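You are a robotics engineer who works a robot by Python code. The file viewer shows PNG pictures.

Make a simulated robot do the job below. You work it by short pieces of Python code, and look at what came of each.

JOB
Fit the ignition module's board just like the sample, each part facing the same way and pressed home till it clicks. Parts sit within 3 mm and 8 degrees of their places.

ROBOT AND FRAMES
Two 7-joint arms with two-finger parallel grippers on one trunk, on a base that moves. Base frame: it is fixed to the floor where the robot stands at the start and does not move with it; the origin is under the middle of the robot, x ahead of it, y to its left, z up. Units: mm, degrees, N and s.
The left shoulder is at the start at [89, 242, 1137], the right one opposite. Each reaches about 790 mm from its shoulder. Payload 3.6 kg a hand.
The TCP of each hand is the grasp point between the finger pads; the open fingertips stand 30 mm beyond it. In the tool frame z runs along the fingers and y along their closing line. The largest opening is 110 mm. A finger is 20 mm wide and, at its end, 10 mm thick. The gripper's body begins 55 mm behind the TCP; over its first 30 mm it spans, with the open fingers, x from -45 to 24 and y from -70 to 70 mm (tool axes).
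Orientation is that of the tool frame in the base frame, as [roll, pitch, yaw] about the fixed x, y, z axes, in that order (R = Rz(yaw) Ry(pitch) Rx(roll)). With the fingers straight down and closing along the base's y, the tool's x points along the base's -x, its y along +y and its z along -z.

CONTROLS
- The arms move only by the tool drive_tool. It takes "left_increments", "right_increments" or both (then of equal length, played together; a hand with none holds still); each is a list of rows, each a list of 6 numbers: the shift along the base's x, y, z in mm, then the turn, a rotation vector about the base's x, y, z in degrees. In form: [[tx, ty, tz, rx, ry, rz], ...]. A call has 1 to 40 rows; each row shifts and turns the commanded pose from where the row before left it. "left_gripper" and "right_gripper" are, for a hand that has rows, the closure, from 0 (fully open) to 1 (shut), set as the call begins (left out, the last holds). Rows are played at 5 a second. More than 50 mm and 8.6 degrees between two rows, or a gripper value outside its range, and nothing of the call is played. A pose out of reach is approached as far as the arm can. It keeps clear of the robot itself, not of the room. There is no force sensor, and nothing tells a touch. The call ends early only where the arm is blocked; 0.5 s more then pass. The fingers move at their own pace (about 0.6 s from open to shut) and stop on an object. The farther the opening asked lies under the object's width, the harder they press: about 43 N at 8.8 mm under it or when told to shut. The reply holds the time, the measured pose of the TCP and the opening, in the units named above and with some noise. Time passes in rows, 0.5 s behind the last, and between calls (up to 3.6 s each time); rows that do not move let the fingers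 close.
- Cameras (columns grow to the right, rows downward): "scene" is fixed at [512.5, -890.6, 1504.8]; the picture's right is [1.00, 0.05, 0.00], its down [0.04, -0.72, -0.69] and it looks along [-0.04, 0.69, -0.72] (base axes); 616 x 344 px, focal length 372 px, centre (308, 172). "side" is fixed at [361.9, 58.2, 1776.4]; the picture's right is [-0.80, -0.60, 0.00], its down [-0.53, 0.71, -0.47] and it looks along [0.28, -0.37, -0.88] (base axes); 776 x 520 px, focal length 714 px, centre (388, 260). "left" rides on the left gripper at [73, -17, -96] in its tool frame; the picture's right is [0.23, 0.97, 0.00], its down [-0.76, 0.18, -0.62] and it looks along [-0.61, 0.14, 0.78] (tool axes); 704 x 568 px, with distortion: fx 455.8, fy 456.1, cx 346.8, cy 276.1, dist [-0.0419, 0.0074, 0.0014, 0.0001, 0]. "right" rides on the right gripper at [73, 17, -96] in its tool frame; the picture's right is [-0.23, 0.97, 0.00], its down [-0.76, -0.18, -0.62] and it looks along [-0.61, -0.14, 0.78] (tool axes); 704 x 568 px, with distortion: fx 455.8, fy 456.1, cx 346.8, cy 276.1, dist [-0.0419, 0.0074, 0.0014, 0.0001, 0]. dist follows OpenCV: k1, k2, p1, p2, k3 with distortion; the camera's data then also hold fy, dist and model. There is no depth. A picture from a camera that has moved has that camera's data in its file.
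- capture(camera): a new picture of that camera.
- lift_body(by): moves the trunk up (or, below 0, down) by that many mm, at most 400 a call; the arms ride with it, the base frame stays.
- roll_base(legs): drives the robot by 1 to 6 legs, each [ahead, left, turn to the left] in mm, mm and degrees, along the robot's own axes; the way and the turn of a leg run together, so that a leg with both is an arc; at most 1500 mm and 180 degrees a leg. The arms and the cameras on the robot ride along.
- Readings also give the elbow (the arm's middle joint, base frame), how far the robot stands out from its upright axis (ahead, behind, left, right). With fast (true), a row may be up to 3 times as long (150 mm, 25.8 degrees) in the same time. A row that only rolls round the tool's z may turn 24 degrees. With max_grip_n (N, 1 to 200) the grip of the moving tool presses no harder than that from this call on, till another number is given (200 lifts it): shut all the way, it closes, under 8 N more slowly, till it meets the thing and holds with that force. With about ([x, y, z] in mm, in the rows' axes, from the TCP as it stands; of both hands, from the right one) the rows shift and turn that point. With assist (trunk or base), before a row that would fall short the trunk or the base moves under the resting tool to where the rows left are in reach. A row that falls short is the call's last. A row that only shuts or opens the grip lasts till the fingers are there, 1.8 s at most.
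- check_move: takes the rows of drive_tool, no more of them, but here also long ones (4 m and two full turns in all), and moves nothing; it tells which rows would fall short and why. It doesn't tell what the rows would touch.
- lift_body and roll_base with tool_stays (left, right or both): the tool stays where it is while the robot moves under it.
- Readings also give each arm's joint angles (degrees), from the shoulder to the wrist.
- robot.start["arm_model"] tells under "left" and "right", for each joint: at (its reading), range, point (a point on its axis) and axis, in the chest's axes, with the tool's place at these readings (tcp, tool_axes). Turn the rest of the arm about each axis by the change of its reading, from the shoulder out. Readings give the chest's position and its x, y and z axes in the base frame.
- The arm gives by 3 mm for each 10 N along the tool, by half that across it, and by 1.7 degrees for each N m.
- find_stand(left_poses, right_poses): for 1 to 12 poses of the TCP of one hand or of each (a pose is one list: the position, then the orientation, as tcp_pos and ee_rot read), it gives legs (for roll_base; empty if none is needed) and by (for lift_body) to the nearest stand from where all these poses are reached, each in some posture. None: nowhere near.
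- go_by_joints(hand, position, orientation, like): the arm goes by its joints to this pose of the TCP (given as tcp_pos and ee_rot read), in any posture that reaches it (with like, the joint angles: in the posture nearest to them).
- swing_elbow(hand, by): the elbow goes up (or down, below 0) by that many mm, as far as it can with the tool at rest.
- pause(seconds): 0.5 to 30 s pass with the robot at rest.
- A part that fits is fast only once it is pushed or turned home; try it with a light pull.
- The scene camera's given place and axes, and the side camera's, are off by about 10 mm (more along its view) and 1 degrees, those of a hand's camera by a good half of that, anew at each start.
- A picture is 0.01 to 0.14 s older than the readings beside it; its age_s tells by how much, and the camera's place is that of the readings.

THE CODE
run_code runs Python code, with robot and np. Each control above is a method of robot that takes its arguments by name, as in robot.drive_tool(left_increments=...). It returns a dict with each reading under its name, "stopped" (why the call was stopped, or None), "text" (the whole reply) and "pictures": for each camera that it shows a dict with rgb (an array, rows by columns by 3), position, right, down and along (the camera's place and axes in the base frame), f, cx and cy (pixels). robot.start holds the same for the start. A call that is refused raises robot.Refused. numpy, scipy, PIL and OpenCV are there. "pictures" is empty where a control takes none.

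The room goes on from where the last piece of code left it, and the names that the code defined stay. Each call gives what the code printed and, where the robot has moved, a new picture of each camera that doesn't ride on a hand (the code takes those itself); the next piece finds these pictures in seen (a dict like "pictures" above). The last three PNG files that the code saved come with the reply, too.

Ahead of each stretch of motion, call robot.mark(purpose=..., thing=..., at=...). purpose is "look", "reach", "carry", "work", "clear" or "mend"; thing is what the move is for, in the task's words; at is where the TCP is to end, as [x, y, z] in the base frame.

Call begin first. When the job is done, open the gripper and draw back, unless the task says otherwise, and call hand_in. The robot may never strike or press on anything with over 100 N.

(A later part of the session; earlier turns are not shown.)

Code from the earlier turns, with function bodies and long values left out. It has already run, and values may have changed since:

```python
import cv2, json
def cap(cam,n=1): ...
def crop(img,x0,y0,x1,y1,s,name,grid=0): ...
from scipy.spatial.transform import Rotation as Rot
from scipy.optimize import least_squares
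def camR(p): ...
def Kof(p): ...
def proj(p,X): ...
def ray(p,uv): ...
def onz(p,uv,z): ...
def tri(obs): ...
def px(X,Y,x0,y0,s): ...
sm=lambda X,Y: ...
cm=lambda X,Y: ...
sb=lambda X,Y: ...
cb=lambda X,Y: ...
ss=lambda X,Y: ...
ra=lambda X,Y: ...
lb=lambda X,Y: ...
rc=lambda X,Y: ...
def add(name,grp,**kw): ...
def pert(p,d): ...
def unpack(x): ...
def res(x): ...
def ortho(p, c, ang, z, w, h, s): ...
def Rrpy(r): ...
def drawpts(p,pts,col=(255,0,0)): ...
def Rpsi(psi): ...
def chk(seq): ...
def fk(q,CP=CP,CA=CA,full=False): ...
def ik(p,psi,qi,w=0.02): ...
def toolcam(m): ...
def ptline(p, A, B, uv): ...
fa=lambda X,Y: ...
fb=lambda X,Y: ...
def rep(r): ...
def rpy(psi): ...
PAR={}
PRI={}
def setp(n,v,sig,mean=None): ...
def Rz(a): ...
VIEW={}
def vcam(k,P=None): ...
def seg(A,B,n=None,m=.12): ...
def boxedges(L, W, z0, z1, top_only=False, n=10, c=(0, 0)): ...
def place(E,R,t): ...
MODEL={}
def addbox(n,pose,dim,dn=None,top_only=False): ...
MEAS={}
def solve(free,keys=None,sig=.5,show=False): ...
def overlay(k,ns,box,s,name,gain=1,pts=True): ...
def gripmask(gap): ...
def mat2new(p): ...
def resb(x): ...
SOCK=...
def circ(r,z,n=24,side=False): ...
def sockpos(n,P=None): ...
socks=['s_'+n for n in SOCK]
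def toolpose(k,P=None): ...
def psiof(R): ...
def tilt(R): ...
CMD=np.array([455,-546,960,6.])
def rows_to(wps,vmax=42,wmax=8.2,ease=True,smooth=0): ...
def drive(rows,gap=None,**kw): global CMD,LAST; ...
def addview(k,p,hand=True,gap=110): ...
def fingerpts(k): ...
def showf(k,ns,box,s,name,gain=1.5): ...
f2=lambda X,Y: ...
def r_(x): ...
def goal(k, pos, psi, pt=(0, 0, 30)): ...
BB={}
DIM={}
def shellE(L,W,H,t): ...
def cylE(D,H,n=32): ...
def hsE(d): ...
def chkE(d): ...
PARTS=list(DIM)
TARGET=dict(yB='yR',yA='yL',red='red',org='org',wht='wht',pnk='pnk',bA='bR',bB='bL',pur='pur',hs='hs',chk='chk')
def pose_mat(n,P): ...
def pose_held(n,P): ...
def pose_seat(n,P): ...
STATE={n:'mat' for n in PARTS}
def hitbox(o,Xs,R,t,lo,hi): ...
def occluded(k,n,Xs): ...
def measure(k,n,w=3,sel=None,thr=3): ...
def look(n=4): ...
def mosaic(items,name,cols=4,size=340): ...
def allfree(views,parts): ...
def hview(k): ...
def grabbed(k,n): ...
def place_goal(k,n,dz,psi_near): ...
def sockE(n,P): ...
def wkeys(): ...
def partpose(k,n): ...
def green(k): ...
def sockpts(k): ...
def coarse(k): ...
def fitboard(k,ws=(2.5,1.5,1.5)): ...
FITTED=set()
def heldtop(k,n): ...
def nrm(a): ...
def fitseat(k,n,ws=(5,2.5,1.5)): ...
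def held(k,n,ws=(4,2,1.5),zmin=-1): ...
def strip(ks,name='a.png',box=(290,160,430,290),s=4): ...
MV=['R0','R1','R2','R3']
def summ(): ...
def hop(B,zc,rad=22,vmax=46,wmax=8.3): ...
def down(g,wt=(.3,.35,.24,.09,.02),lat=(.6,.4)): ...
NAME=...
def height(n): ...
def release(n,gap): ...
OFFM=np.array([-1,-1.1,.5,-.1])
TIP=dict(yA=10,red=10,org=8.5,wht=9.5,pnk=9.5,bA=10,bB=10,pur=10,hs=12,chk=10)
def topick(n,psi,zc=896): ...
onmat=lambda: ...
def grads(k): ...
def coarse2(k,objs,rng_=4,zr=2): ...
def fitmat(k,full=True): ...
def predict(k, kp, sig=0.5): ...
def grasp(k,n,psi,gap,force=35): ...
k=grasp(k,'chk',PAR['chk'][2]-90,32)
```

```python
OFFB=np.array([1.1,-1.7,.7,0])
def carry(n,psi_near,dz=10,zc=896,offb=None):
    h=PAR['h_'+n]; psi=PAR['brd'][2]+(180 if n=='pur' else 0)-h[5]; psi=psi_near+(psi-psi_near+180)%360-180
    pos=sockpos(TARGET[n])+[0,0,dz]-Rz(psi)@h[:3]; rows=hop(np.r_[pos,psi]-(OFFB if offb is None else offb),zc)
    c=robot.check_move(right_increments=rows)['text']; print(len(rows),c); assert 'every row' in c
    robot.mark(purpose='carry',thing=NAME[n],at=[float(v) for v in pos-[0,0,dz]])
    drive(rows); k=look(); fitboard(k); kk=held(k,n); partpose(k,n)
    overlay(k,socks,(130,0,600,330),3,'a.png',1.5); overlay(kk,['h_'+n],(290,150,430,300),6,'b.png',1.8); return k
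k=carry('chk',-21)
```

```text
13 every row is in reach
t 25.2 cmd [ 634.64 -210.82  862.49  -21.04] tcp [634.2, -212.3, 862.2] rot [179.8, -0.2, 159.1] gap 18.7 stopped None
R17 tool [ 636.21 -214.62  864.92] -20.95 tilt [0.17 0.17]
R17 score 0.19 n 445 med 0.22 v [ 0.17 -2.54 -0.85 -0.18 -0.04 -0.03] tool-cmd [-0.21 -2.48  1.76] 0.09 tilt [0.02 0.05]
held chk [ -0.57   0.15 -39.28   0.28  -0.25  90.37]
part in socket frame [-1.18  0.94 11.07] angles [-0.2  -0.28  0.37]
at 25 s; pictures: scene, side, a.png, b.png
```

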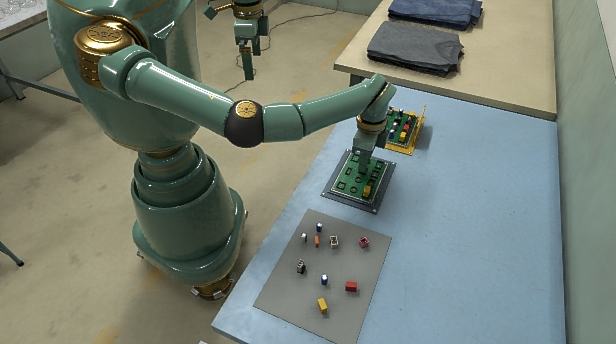

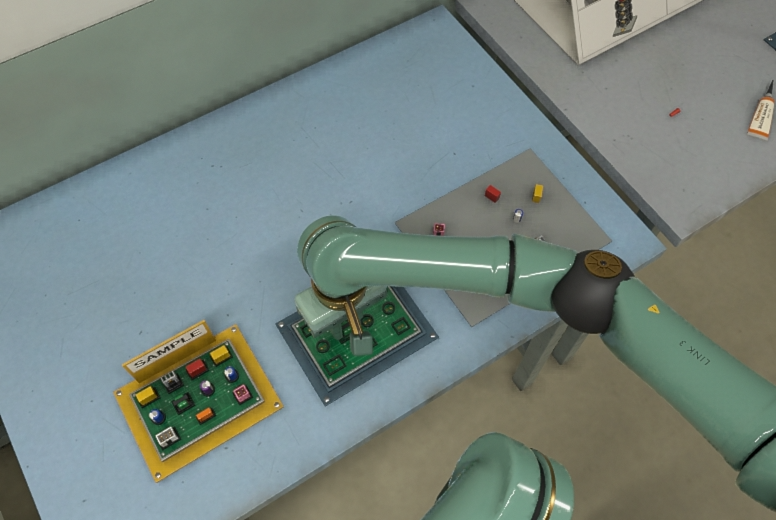

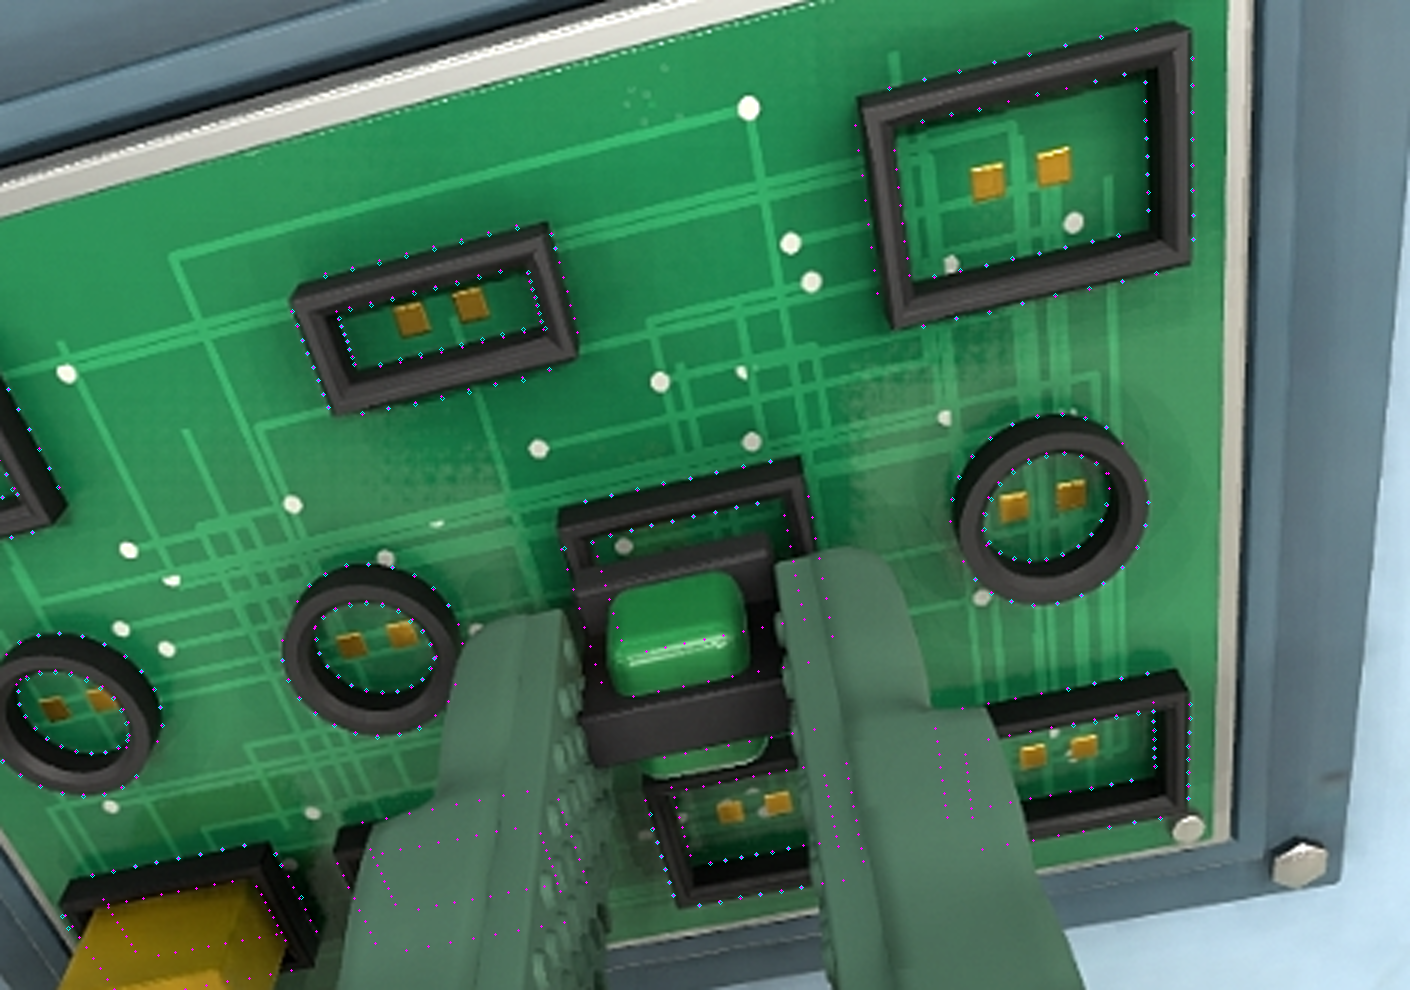

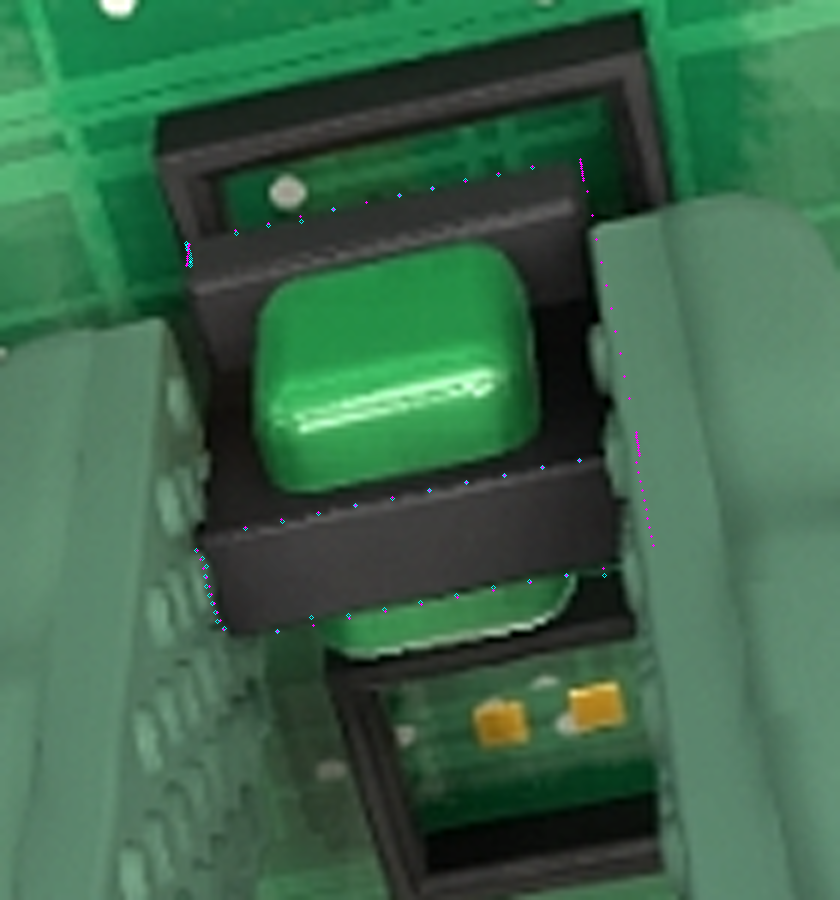

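```python
BV=['R4','R5','R10','R14',k]
def refineboard(views):
    for v in views: PRI['v_'+v]=(PAR['v_'+v].copy(),np.array([1.5,1.5,1.5,.3,.3,.3]))
    PRI['grid']=(PAR['grid'].copy(),np.array([.01,.5]))
    for it in range(2):
        for v in views:
            for n in socks: measure(v,n,1.5)
        solve(['sk','grid']+['i_'+n for n in SOCK]+['o_'+n for n in SOCK]+['v_'+v for v in views],keys=[q for q in MEAS if q[0] in views and q[1] in socks],sig=.25)
for v in BV[:3]: fitboard(v)
refineboard(BV)
print(PAR['sk'],PAR['grid']); print({n:(PAR['i_'+n],PAR['o_'+n]) for n in SOCK})
PAR['h_chk'][1]=-.05; PAR['h_chk'][5]=90.1
partpose(k,'chk')
def insert(k,n,dz=.8):
    g=place_goal(k,n,dz,CMD[3]); print('step',g-CMD)
    robot.mark(purpose='work',thing=NAME[n],at=[float(g[0]),float(g[1]),float(g[2]-dz)])
    drive(down(g,wt=(.15,.25,.3,.22,.08),lat=(.8,.2))); k2=look(); fitboard(k2); e,a=partpose(k2,n); return k2,e
k,e=insert(k,'chk'); strip([k],s=6)
```

```text
R4 score 0.21 n 287 med 0.09 v [ 0.64 -0.21  0.33 -0.16  0.06 -0.05] tool-cmd [ 1.23 -1.45  2.29] 0.07 tilt [-0.21 -0.14]
R5 score 0.22 n 249 med 0.1 v [ 0.35 -1.05 -0.77 -0.1   0.07  0.09] tool-cmd [ 0.64 -1.82  0.96] -0.06 tilt [-0.24 -0.06]
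R10 score 0.23 n 271 med 0.11 v [-0.16 -0.57  0.08 -0.14  0.08 -0.06] tool-cmd [ 0.7  -3.44  0.62] 0.03 tilt [-0.22 -0.19]
[4.72 2.71 1.27] [37.27 33.21]
{'yL': (array([22.6 , 12.59]), array([ 0.04, -0.  ])), 'hs': (array([18.65, 14.61]), array([ 0.05, -0.  ])), 'red': (array([22.81, 12.58]), array([-0.07, -0.02])), 'yR': (array([22.72, 12.6 ]), array([-0.07, -0.03])), 'bL': (array([13.9]), array([ 0.04, -0.  ])), 'chk': (array([20.68, 16.6 ]), array([ 0.05, -0.  ])), 'pur': (array([13.91]), array([0.01, 0.03])), 'bR': (array([13.92]), array([-0.04,  0.02])), 'wht': (array([22.93, 14.61]), array([-0.03, -0.02])), 'org': (array([19.69,  6.62]), array([ 0.05, -0.02])), 'pnk': (array([16.61, 14.63]), array([-0.03, -0.  ]))}
part in socket frame [-1.43  0.94 11.08] angles [-0.22 -0.26  0.1 ]
step [  1.39   1.   -10.28  -0.1 ]
t 26.3 cmd [ 636.02 -209.82  852.22  -21.14] tcp [637.8, -210.1, 857.4] rot [-179.7, 0.0, 158.8] gap 18.7 stopped None
R18 tool [ 636.86 -212.11  858.18] -21.32 tilt [-0.38  0.22]
R18 score 0.2 n 473 med 0.16 v [ 0.55 -1.08 -0.37 -0.28 -0.13  0.07] tool-cmd [ 0.48 -1.72  5.95] -0.32 tilt [-0.59  0.02]
part in socket frame [ 0.58 -0.54  4.98] angles [-0.44  0.28 -0.39]
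at 26 s; pictures: scene, side, a.png
```

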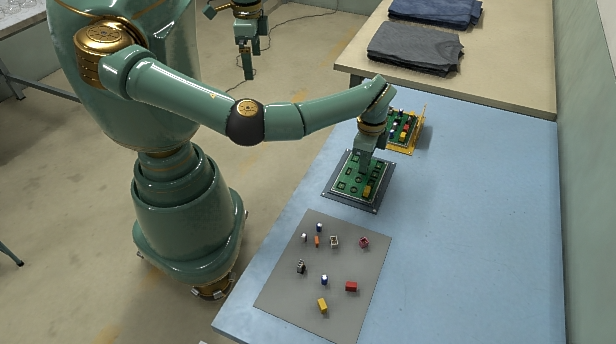

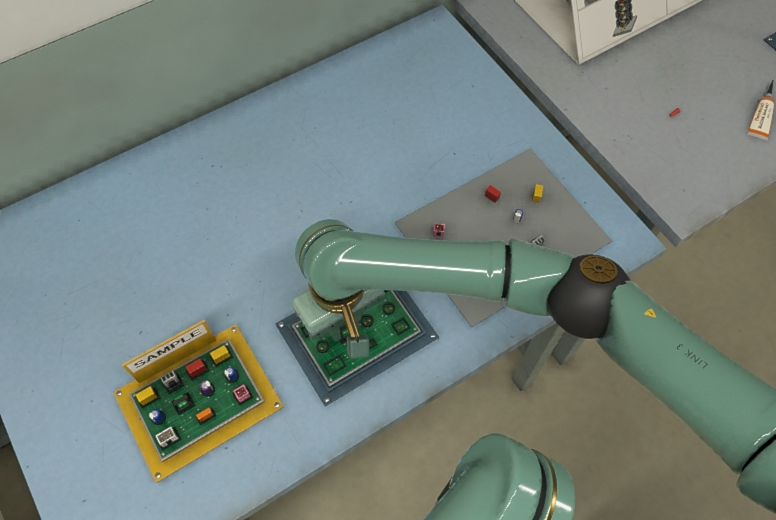

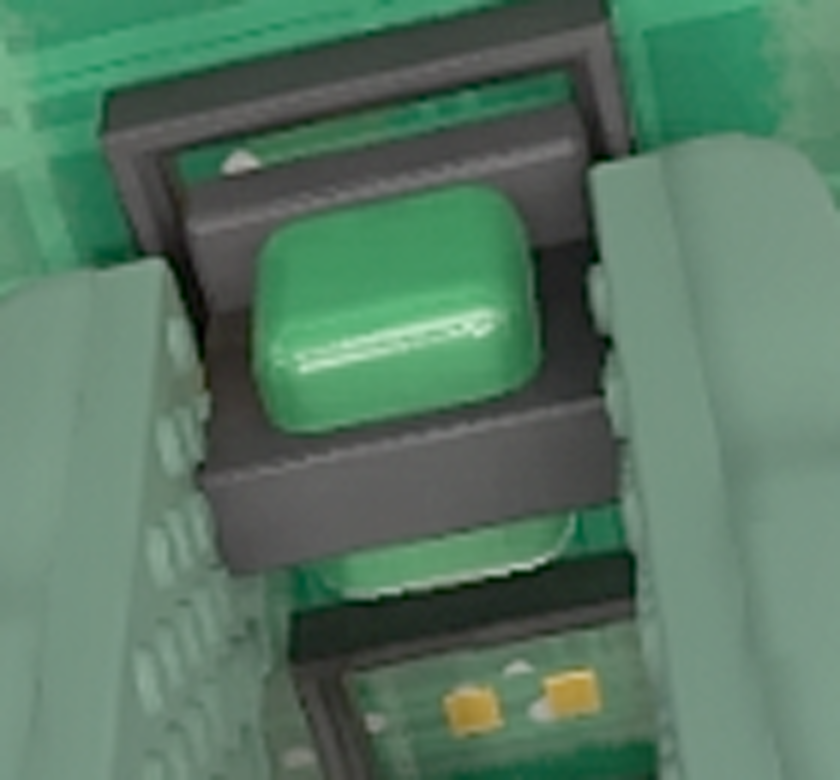

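```python
Rb=Rz(PAR['brd'][2]); dl=Rb@np.array([-.6,.55,0])
r=drive([[dl[0]/2,dl[1]/2,4.6,0,0,0],[dl[0]/2,dl[1]/2,.4,0,0,0],[0]*6]); k=look(); fitboard(k); held(k,'chk'); partpose(k,'chk'); strip([k],s=6)
```

```text
t 27.2 cmd [ 635.3  -210.19  857.22  -21.14] tcp [635.9, -211.1, 858.4] rot [-179.8, -0.1, 158.8] gap 18.7 stopped None
R19 tool [ 637.79 -213.87  859.79] -21.42 tilt [-0.29  0.34]
R19 score 0.2 n 461 med 0.17 v [ 0.99 -3.08 -1.44 -0.35 -0.06  0.01] tool-cmd [ 0.73 -1.43  2.24] -0.32 tilt [-0.53  0.07]
held chk [ -0.55   0.09 -39.28   0.15  -0.29  90.27]
part in socket frame [ 0.51 -0.08  6.27] angles [-0.41  0.37 -0.22]
at 27 s; pictures: scene, side, a.png
```

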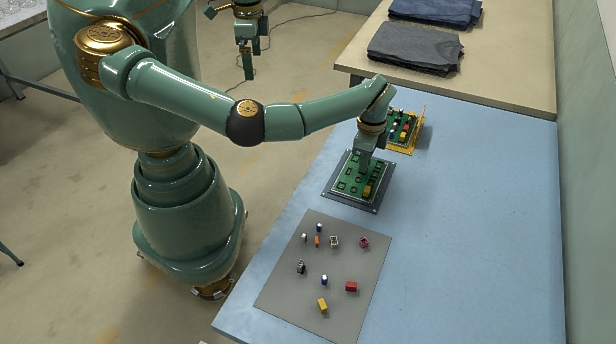

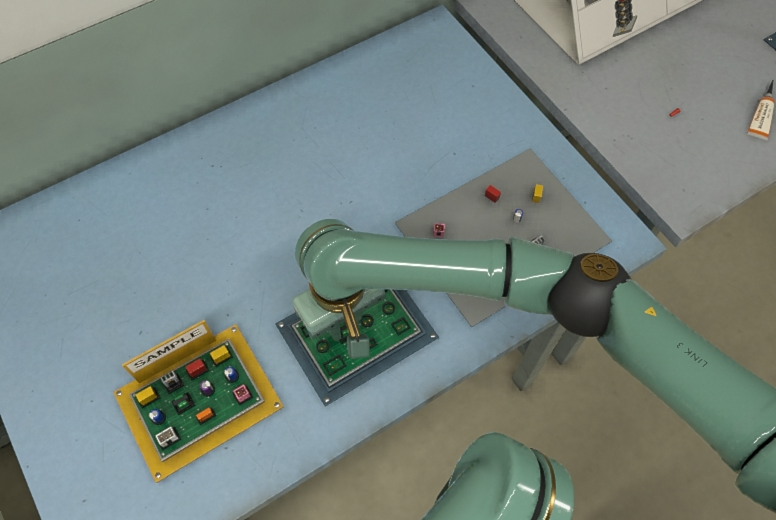

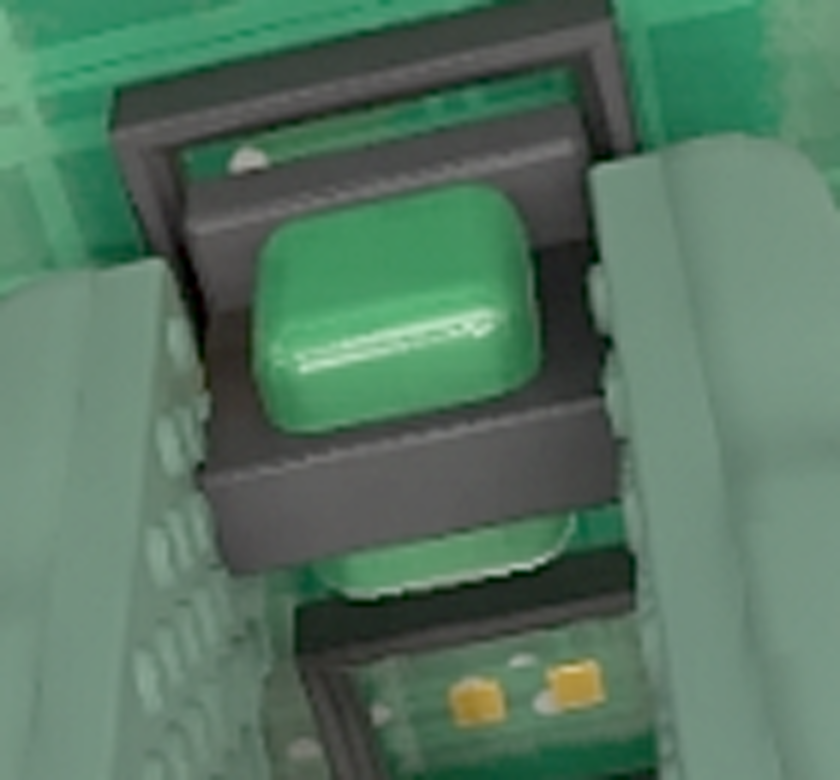

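```python
dl=Rb@np.array([-.4,.35,0]); PAR['h_chk'][1]=-.05
r=drive([[dl[0],dl[1],-1,0,0,.15],[0,0,-2,0,0,0],[0,0,-2,0,0,0],[0,0,-.5,0,0,0]]); k=look(); fitboard(k); partpose(k,'chk'); strip([k],s=6)
```

```text
t 28.3 cmd [ 634.83 -210.44  851.72  -20.99] tcp [636.0, -210.4, 853.2] rot [-179.7, 0.0, 158.8] gap 18.7 stopped None
R20 tool [ 636.1  -213.17  855.02] -21.42 tilt [-0.4  0.2]
R20 score 0.2 n 449 med 0.16 v [ 1.04 -2.06 -0.62 -0.29 -0.08  0.06] tool-cmd [ 0.52 -1.16  2.88] -0.53 tilt [-0.59 -0.02]
part in socket frame [0.13 0.48 1.41] angles [-0.52  0.39 -0.29]
at 28 s; pictures: scene, side, a.png
```

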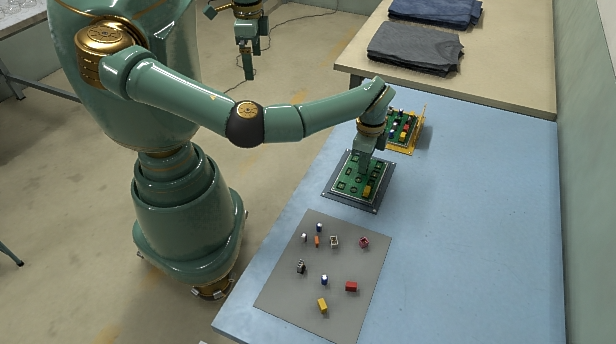

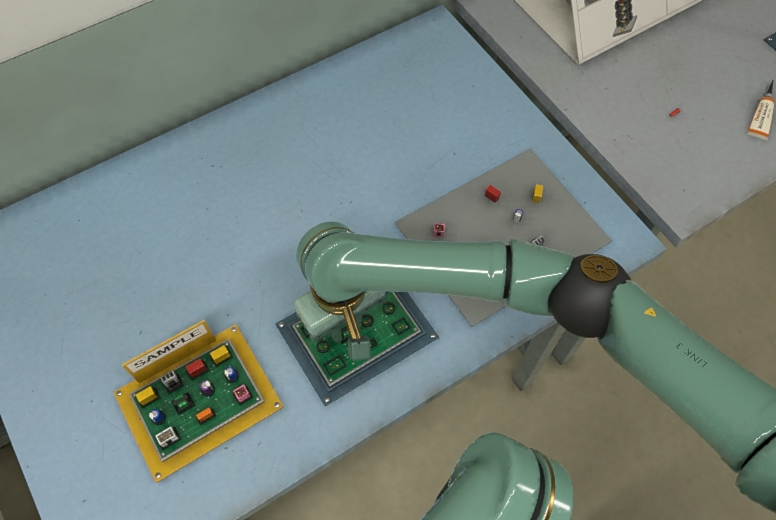

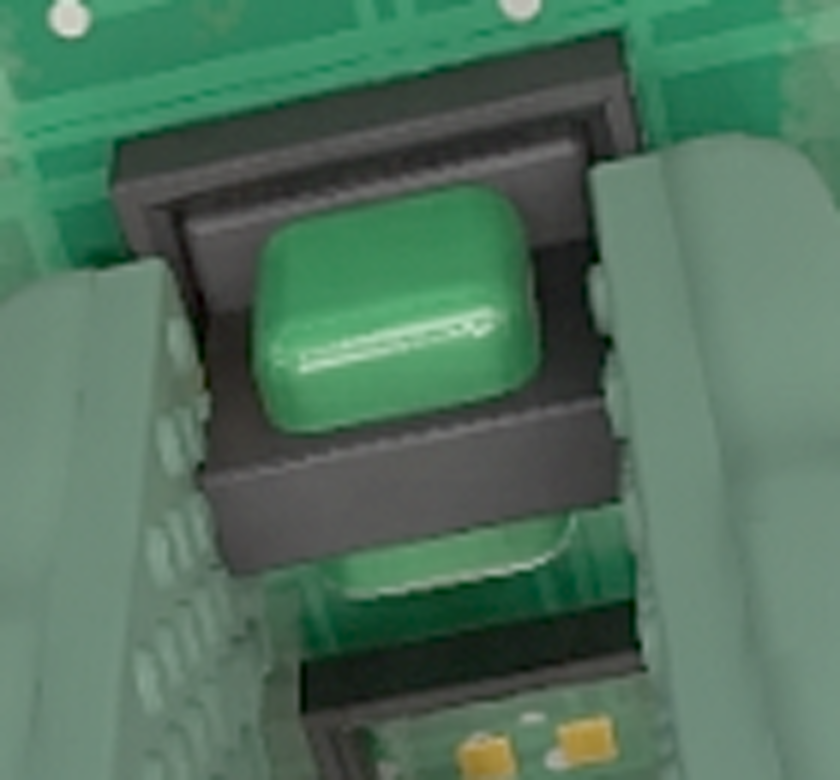

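```python
def press_pull(k,n,free_off,depth=8.3,pull=2.2):
    # free_off: tool-cmd height when unloaded
    e0,_=partpose(k,n); zt=toolpose(k)[0][2]; home=zt-1.45-free_off     # command at which the seated part is just unloaded
    dz=home-depth-CMD[2]; drive([[0,0,dz*w,0,0,0] for w in(.35,.35,.3,0)]); k1=look(); fitboard(k1); e1,_=partpose(k1,n)
    sunk=e0[2]-e1[2]; print('sunk',round(sunk,2))
    if sunk<.9: print('NOT HOME'); return k1,False
    home=toolpose(k1)[0][2]+.2-free_off; dz=home-CMD[2]
    drive([[0,0,dz*.6,0,0,0],[0,0,dz*.4,0,0,0],[0,0,pull,0,0,0],[0]*6]); k2=look(); fitboard(k2); e2,_=partpose(k2,n)
    rose=e2[2]-e1[2]; print('rose',round(rose,2),'under',round((CMD[2]+free_off-toolpose(k2)[0][2])/.3,1),'N'); strip([k,k1,k2])
    return k2,rose<.7
k,ok=press_pull(k,'chk',2.0); print(ok)
```

```text
part in socket frame [0.13 0.48 1.41] angles [-0.52  0.39 -0.29]
t 29.2 cmd [ 634.83 -210.44  842.85  -20.99] tcp [635.9, -210.3, 853.1] rot [-179.9, 0.2, 158.6] gap 18.7 stopped None
R21 tool [ 635.23 -211.56  854.57] -21.42 tilt [-0.28  0.07]
R21 score 0.2 n 449 med 0.16 v [ 0.23 -0.82  0.06 -0.39 -0.11  0.05] tool-cmd [ 0.43 -1.14 11.68] -0.54 tilt [-0.54 -0.22]
part in socket frame [0.2  0.46 1.34] angles [-0.69  0.27 -0.29]
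sunk 0.08
NOT HOME
False
at 29 s; pictures: scene, side
```

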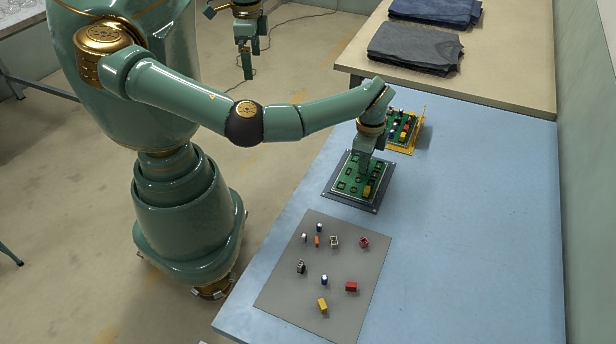

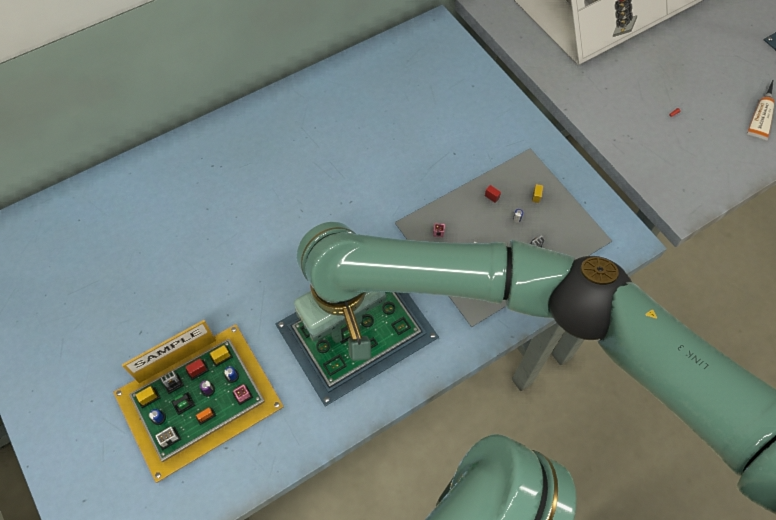

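```python
def pulltest(k1,n,free_off,pull=2.2):
    e1,_=partpose(k1,n); home=toolpose(k1)[0][2]+.2-free_off; dz=home-CMD[2]
    drive([[0,0,dz*.6,0,0,0],[0,0,dz*.4,0,0,0],[0,0,pull,0,0,0],[0]*6]); k2=look(); fitboard(k2); e2,_=partpose(k2,n)
    rose=e2[2]-e1[2]; print('rose',round(rose,2),'under',round((CMD[2]+free_off-toolpose(k2)[0][2])/.3,1),'N'); strip([k1,k2],s=5)
    return k2,rose<.7
k,ok=pulltest(k,'chk',2.0); print(ok)
```

```text
part in socket frame [0.2  0.46 1.34] angles [-0.69  0.27 -0.29]
t 31.1 cmd [ 634.83 -210.44  854.92  -20.99] tcp [635.6, -210.4, 855.5] rot [-179.7, 0.2, 159.0] gap 18.7 stopped None
R22 tool [ 635.48 -212.47  856.54] -20.91 tilt [-0.32  0.21]
R22 score 0.2 n 450 med 0.16 v [ 0.86 -1.75 -0.07 -0.34 -0.07  0.07] tool-cmd [ 0.35 -0.98  1.03] -0.02 tilt [-0.52 -0.07]
part in socket frame [0.29 0.7  2.77] angles [-0.53  0.31  0.23]
rose 1.43 under 3.2 N
False
at 31 s; pictures: scene, side, a.png
```

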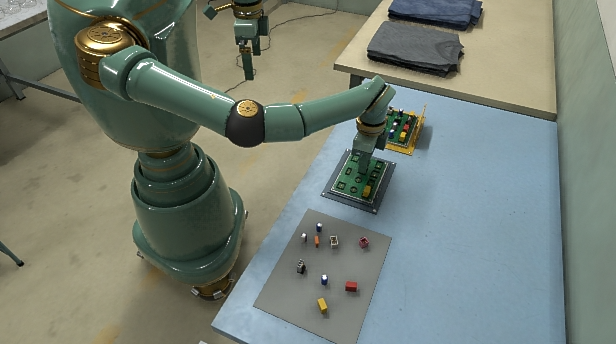

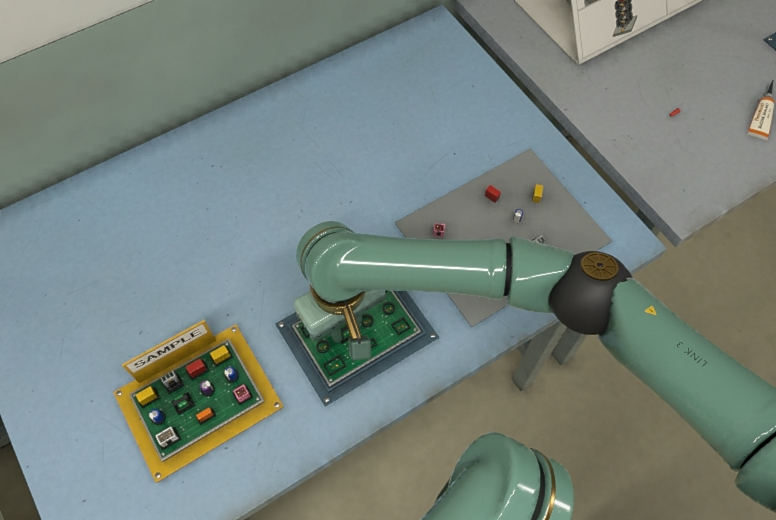

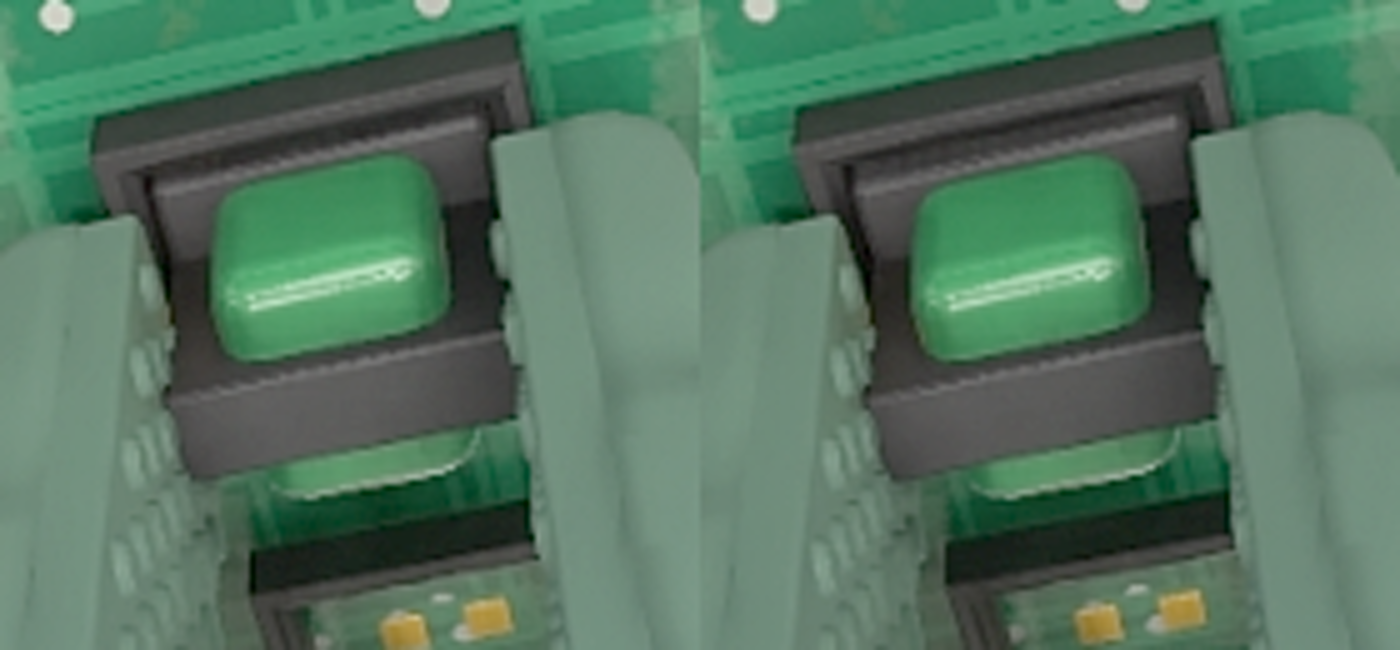

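```python
robot.mark(purpose='work',thing=NAME['chk'],at=[635,-210.5,851])
dl=Rb@np.array([-.1,-.2,0])
r=drive([[0,0,3.5,0,0,0],[dl[0],dl[1],.5,0,0,0],[0,0,-2.5,0,0,0],[0,0,-3,0,0,0],[0,0,-4,0,0,0],[0,0,-3.5,0,0,0],[0]*6]); k=look(); fitboard(k); partpose(k,'chk'); strip([k],s=6)
```

```text
t 32.6 cmd [ 634.98 -210.6   845.92  -20.99] tcp [635.3, -209.7, 852.8] rot [-179.8, 0.3, 159.0] gap 18.7 stopped None
R23 tool [ 635.33 -212.97  855.47] -20.89 tilt [-0.33  0.01]
R23 score 0.2 n 451 med 0.16 v [ 1.22 -1.91  0.19 -0.32 -0.07  0.12] tool-cmd [ 0.24 -1.01  8.62] -0.04 tilt [-0.49 -0.27]
part in socket frame [0.19 0.47 1.35] angles [-0.71  0.21  0.21]
at 33 s; pictures: scene, side, a.png
```

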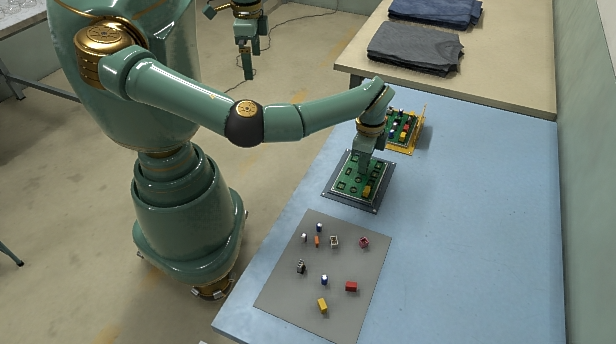

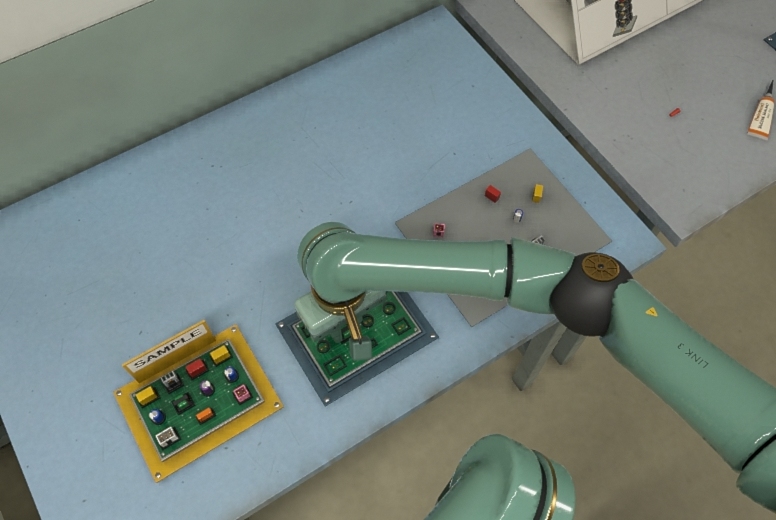

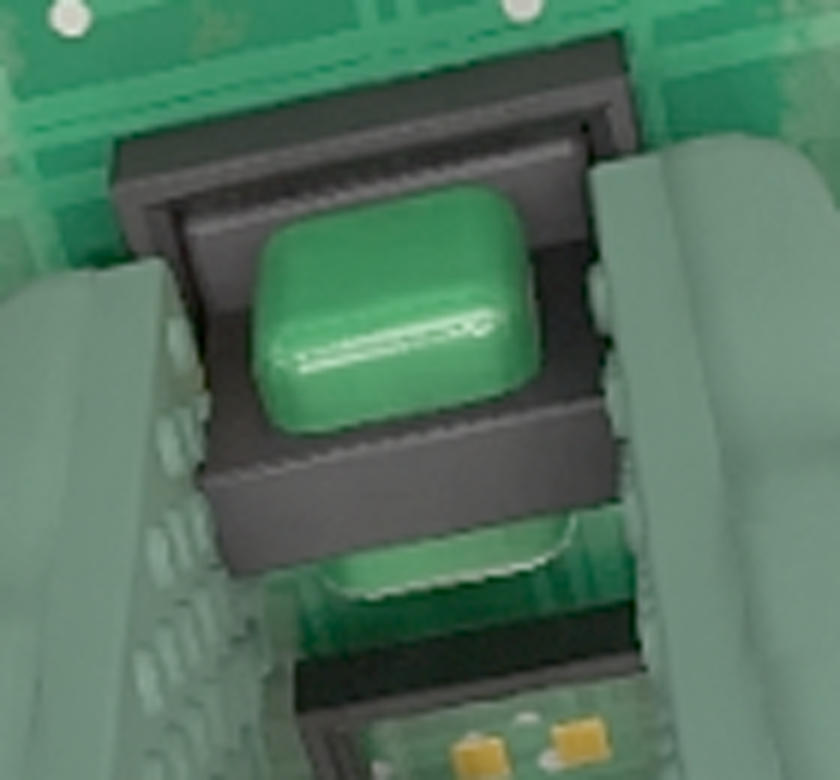

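```python
r=drive([[0,0,-2.5,0,0,0],[0,0,-2.5,0,0,0],[0]*6]); k=look(); fitboard(k); print(heldtop(k,'chk') if False else '')
k,ok=pulltest(k,'chk',1.2); print(ok)
```

```text
t 33.3 cmd [ 634.98 -210.6   840.92  -20.99] tcp [635.2, -209.7, 852.7] rot [179.9, 0.4, 159.0] gap 18.7 stopped None
R24 tool [ 635.87 -213.35  854.88] -21.0 tilt [-0.24 -0.25]
R24 score 0.2 n 454 med 0.17 v [ 1.06 -2.01 -0.63 -0.25 -0.02  0.02] tool-cmd [ 0.18 -1.04 13.52] -0.04 tilt [-0.39 -0.45]

part in socket frame [0.24 0.42 1.26] angles [-0.85  0.05  0.21]
t 34.2 cmd [ 634.98 -210.6   855.65  -20.99] tcp [634.3, -210.8, 853.1] rot [179.9, 0.1, 159.1] gap 18.7 stopped None
R25 tool [ 634.91 -213.51  854.65] -20.92 tilt [-0.21  0.12]
R25 score 0.2 n 451 med 0.17 v [ 1.68 -1.76 -0.36 -0.49  0.03  0.11] tool-cmd [ 0.25 -1.03 -1.16] -0.0 tilt [-0.41 -0.34]
part in socket frame [0.24 0.43 1.3 ] angles [-0.75  0.11  0.24]
rose 0.04 under 7.9 N
True
at 34 s; pictures: scene, side, a.png
```

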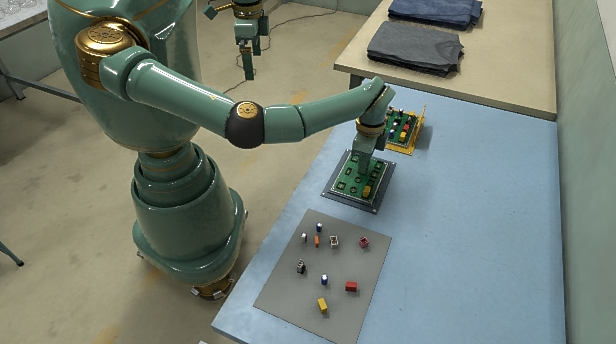

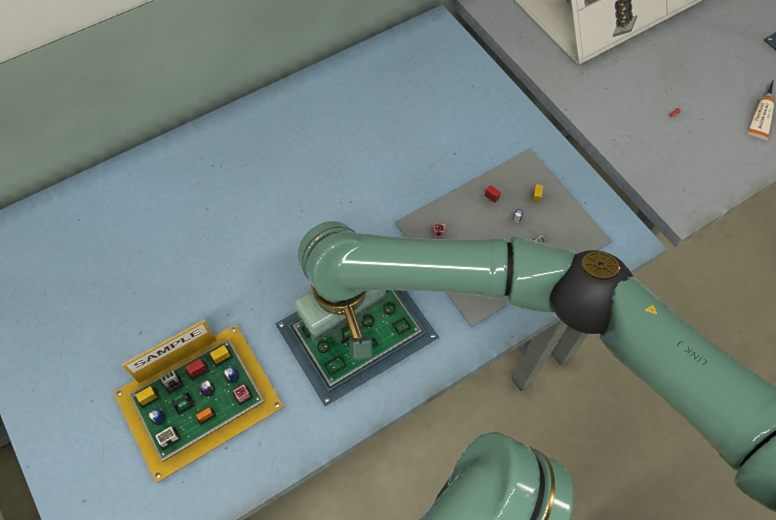

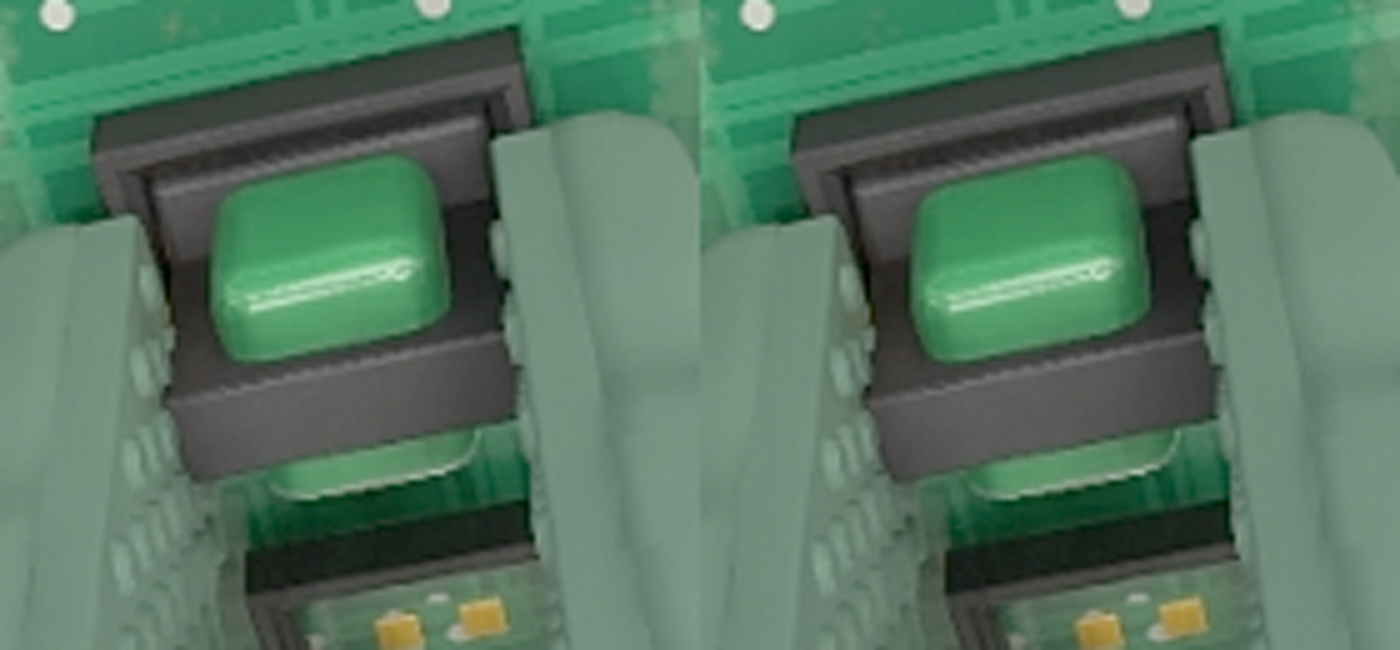

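```python
for kk,n in(('R16','chk'),('R3','yB')):
    st_=VIEW[kk]['state']; 
    if kk=='R3': PRI['v_R3']=(PAR['v_R3'].copy(),np.array([1.5,1.5,1.5,.15,.15,.15]))
    for w in(3,2,1.5):
        for m in ['mat']+[m for m in PARTS if st_[m]=='mat']: measure(kk,m,w)
        solve(['v_'+kk],keys=[q for q in MEAS if q[0]==kk],sig=.25)
    print(kk,toolpose(kk)[0][2]-PAR['zm'],{q[1]:len(MEAS[q][0]) for q in MEAS if q[0]==kk},tilt(toolpose(kk)[1]))
    MEAS.pop((kk,n),None)
for kk in('R6','R7','R11','R12'): fitboard(kk); print(toolpose(kk)[0][2]-PAR['brd'][3])
print(toolpose('R25')[0][2]-PAR['brd'][3],PAR['dmat'],PAR['mat'])
overlay('R16',['mat','chk','red','wht','pnk'],(0,0,704,480),2,'a.png',1.3)
```

```text
R16 [39.2] {'mat': 32, 'red': 46, 'wht': 103, 'pnk': 8, 'chk': 40} [ 0.03 -0.11]
R3 [36.95] {'mat': 61, 'org': 41, 'wht': 29, 'bA': 7, 'hs': 40, 'yB': 30} [-0.52  0.63]
R6 score 0.22 n 246 med 0.13 v [-0.67 -1.87  0.76 -0.11  0.1  -0.08] tool-cmd [ 1.43 -2.27  1.96] -0.09 tilt [-0.29 -0.13]
36.922561284733206
R7 score 0.22 n 245 med 0.12 v [-0.64 -1.8   0.74 -0.13  0.13 -0.13] tool-cmd [ 1.36 -2.35  6.69] -0.02 tilt [-0.26 -0.21]
36.649028416086026
R11 score 0.21 n 240 med 0.12 v [ 0.11 -1.4   0.09 -0.11  0.08 -0.13] tool-cmd [ 1.01 -3.32  1.3 ] 0.06 tilt [-0.25 -0.08]
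40.65930460275706
R12 score 0.22 n 240 med 0.12 v [-1.15 -1.82 -0.03 -0.14  0.04  0.06] tool-cmd [ 0.64 -3.43  8.66] -0.12 tilt [-0.44 -0.08]
39.026612419968274
40.58659871825796 [-1.64] [ 548.3  -497.89  -20.93  212.13  272.51]
at 34 s; pictures: a.png
```

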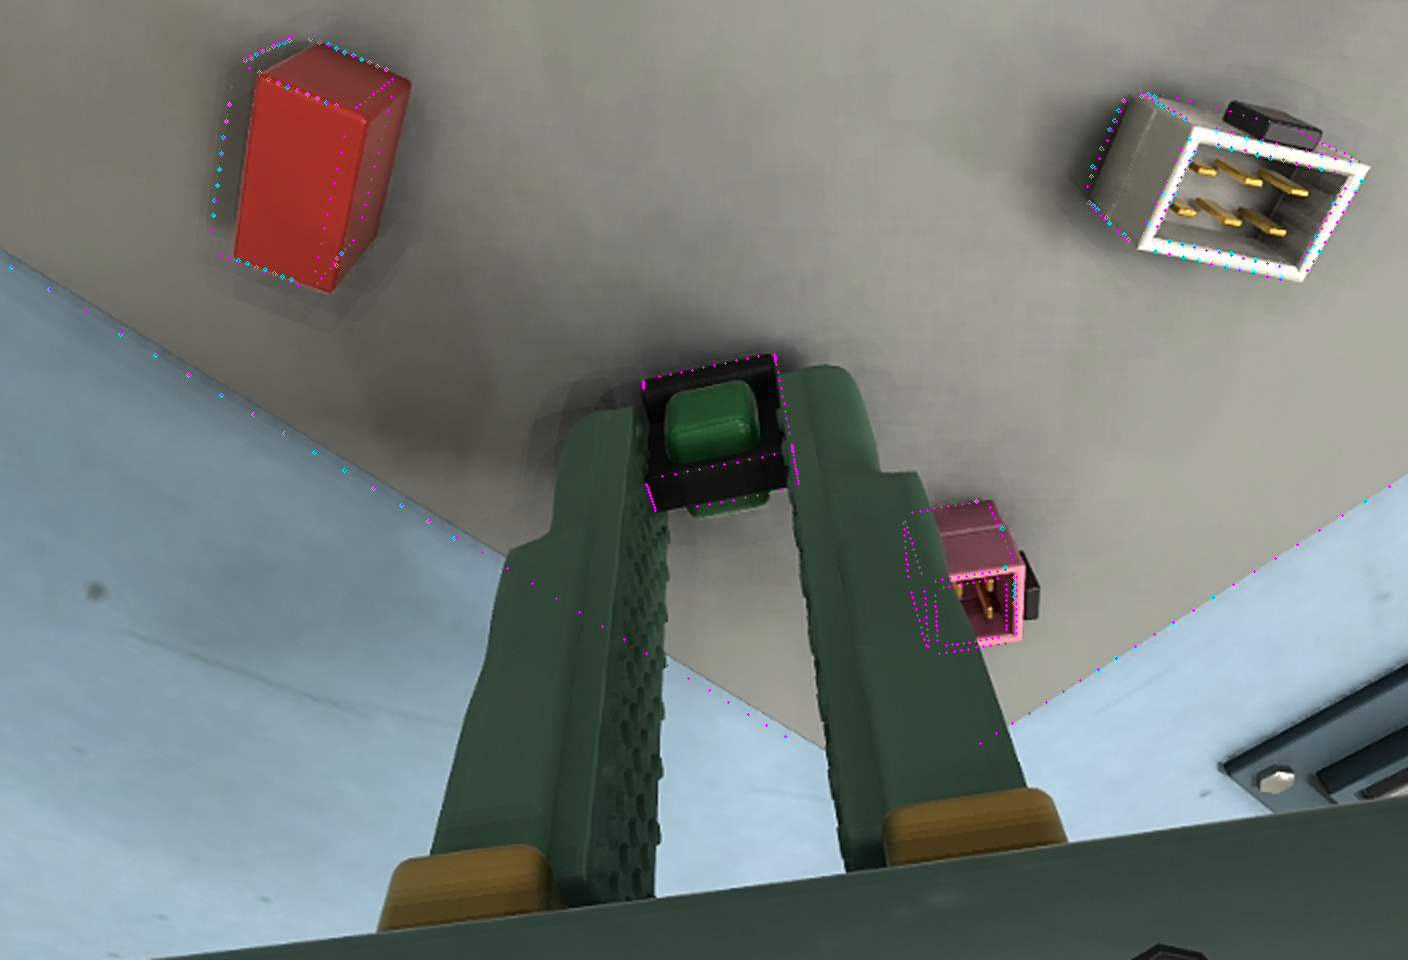

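```python
def coarse2(k,objs,rng_=4,zr=2,zs=.7,v0=None):
    PAR['v_'+k]=np.zeros(6) if v0 is None else v0.copy(); c=vcam(k); Ps=[];Ts=[]
    for n in objs:
        E=MODEL[n][1](PAR); to=c['position']-E[:,:3]; to/=np.linalg.norm(to,axis=1,keepdims=True)
        vis=(np.maximum((E[:,6:9]*to).sum(1),(E[:,9:12]*to).sum(1))>.1)&(to@c['along']<-.6)&~occluded(k,n,E[:,:3]); Ps.append(E[vis,:3]); Ts.append(E[vis,3:6])
    Pp=np.vstack(Ps);T=np.vstack(Ts); u=proj(c,Pp); ok=(u[:,0]>15)&(u[:,0]<690)&(u[:,1]>15); Pp,T,u=Pp[ok],T[ok],u[ok]
    t=proj(c,Pp+T*.5)-u; t/=np.linalg.norm(t,axis=1,keepdims=True); nr=np.c_[-t[:,1],t[:,0]]; gx,gy=grads(k); best=(-1,None)
    Jc=np.stack([proj(c,Pp-e)-u for e in np.eye(3)],-1)
    for dz in np.arange(-zr,zr+.01,zs):
        for dx in np.arange(-rng_,rng_+.01,.33):
            for dy in np.arange(-rng_,rng_+.01,.33):
                dd=np.array([dx,dy,dz]); a=np.clip(np.round(u+Jc@dd).astype(int),0,[703,567])
                sc=np.minimum(np.linalg.norm(gx[a[:,1],a[:,0]]*nr[:,:1]+gy[a[:,1],a[:,0]]*nr[:,1:],axis=1),12).mean()
                if sc>best[0]: best=(sc,dd)
    PAR['v_'+k][:3]+=camR(VIEW[k]['p']).T@best[1]; return best
def resid(k):
    c=vcam(k); o={}
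    for q in MEAS:
        if q[0]==k:
            e=((proj(c,MODEL[q[1]][1](PAR)[MEAS[q][0],:3])-MEAS[q][1])*MEAS[q][2]).sum(1); o[q[1]]=(len(e),round(float(np.median(np.abs(e))),2))
    return o
kk='R16'; objs=['mat']+[m for m in PARTS if VIEW[kk]['state'][m]=='mat']
PRI['v_'+kk]=(PRI['v_'+kk][0],np.array([1,1,1,.2,.2,.2]))
print(coarse2(kk,objs,3,3,v0=PRI['v_'+kk][0]))
for w in(4,2.5,1.5):
    for m in objs: measure(kk,m,w)
    solve(['v_'+kk],keys=[q for q in MEAS if q[0]==kk],sig=.4)
print(toolpose(kk)[0][2]-PAR['zm'],resid(kk),resid('R15'),PAR['v_R16']-PRI['v_R16'][0]); MEAS.pop((kk,'chk'))
overlay('R16',['mat','chk','red','wht','pnk'],(0,0,704,480),2,'a.png',1.3)
```

```text
(np.float64(8.922507843397353), array([-0.03, -1.68,  1.2 ]))
[41.21] {'mat': (39, 0.14), 'red': (89, 0.33), 'wht': (108, 0.28), 'pnk': (27, 0.41), 'chk': (26, 1.33)} {'mat': (43, 0.16), 'red': (77, 0.27), 'wht': (108, 0.26), 'chk': (50, 0.16)} [-1.12  0.68 -1.21  0.12 -0.19  0.05]
at 34 s; pictures: a.png
```

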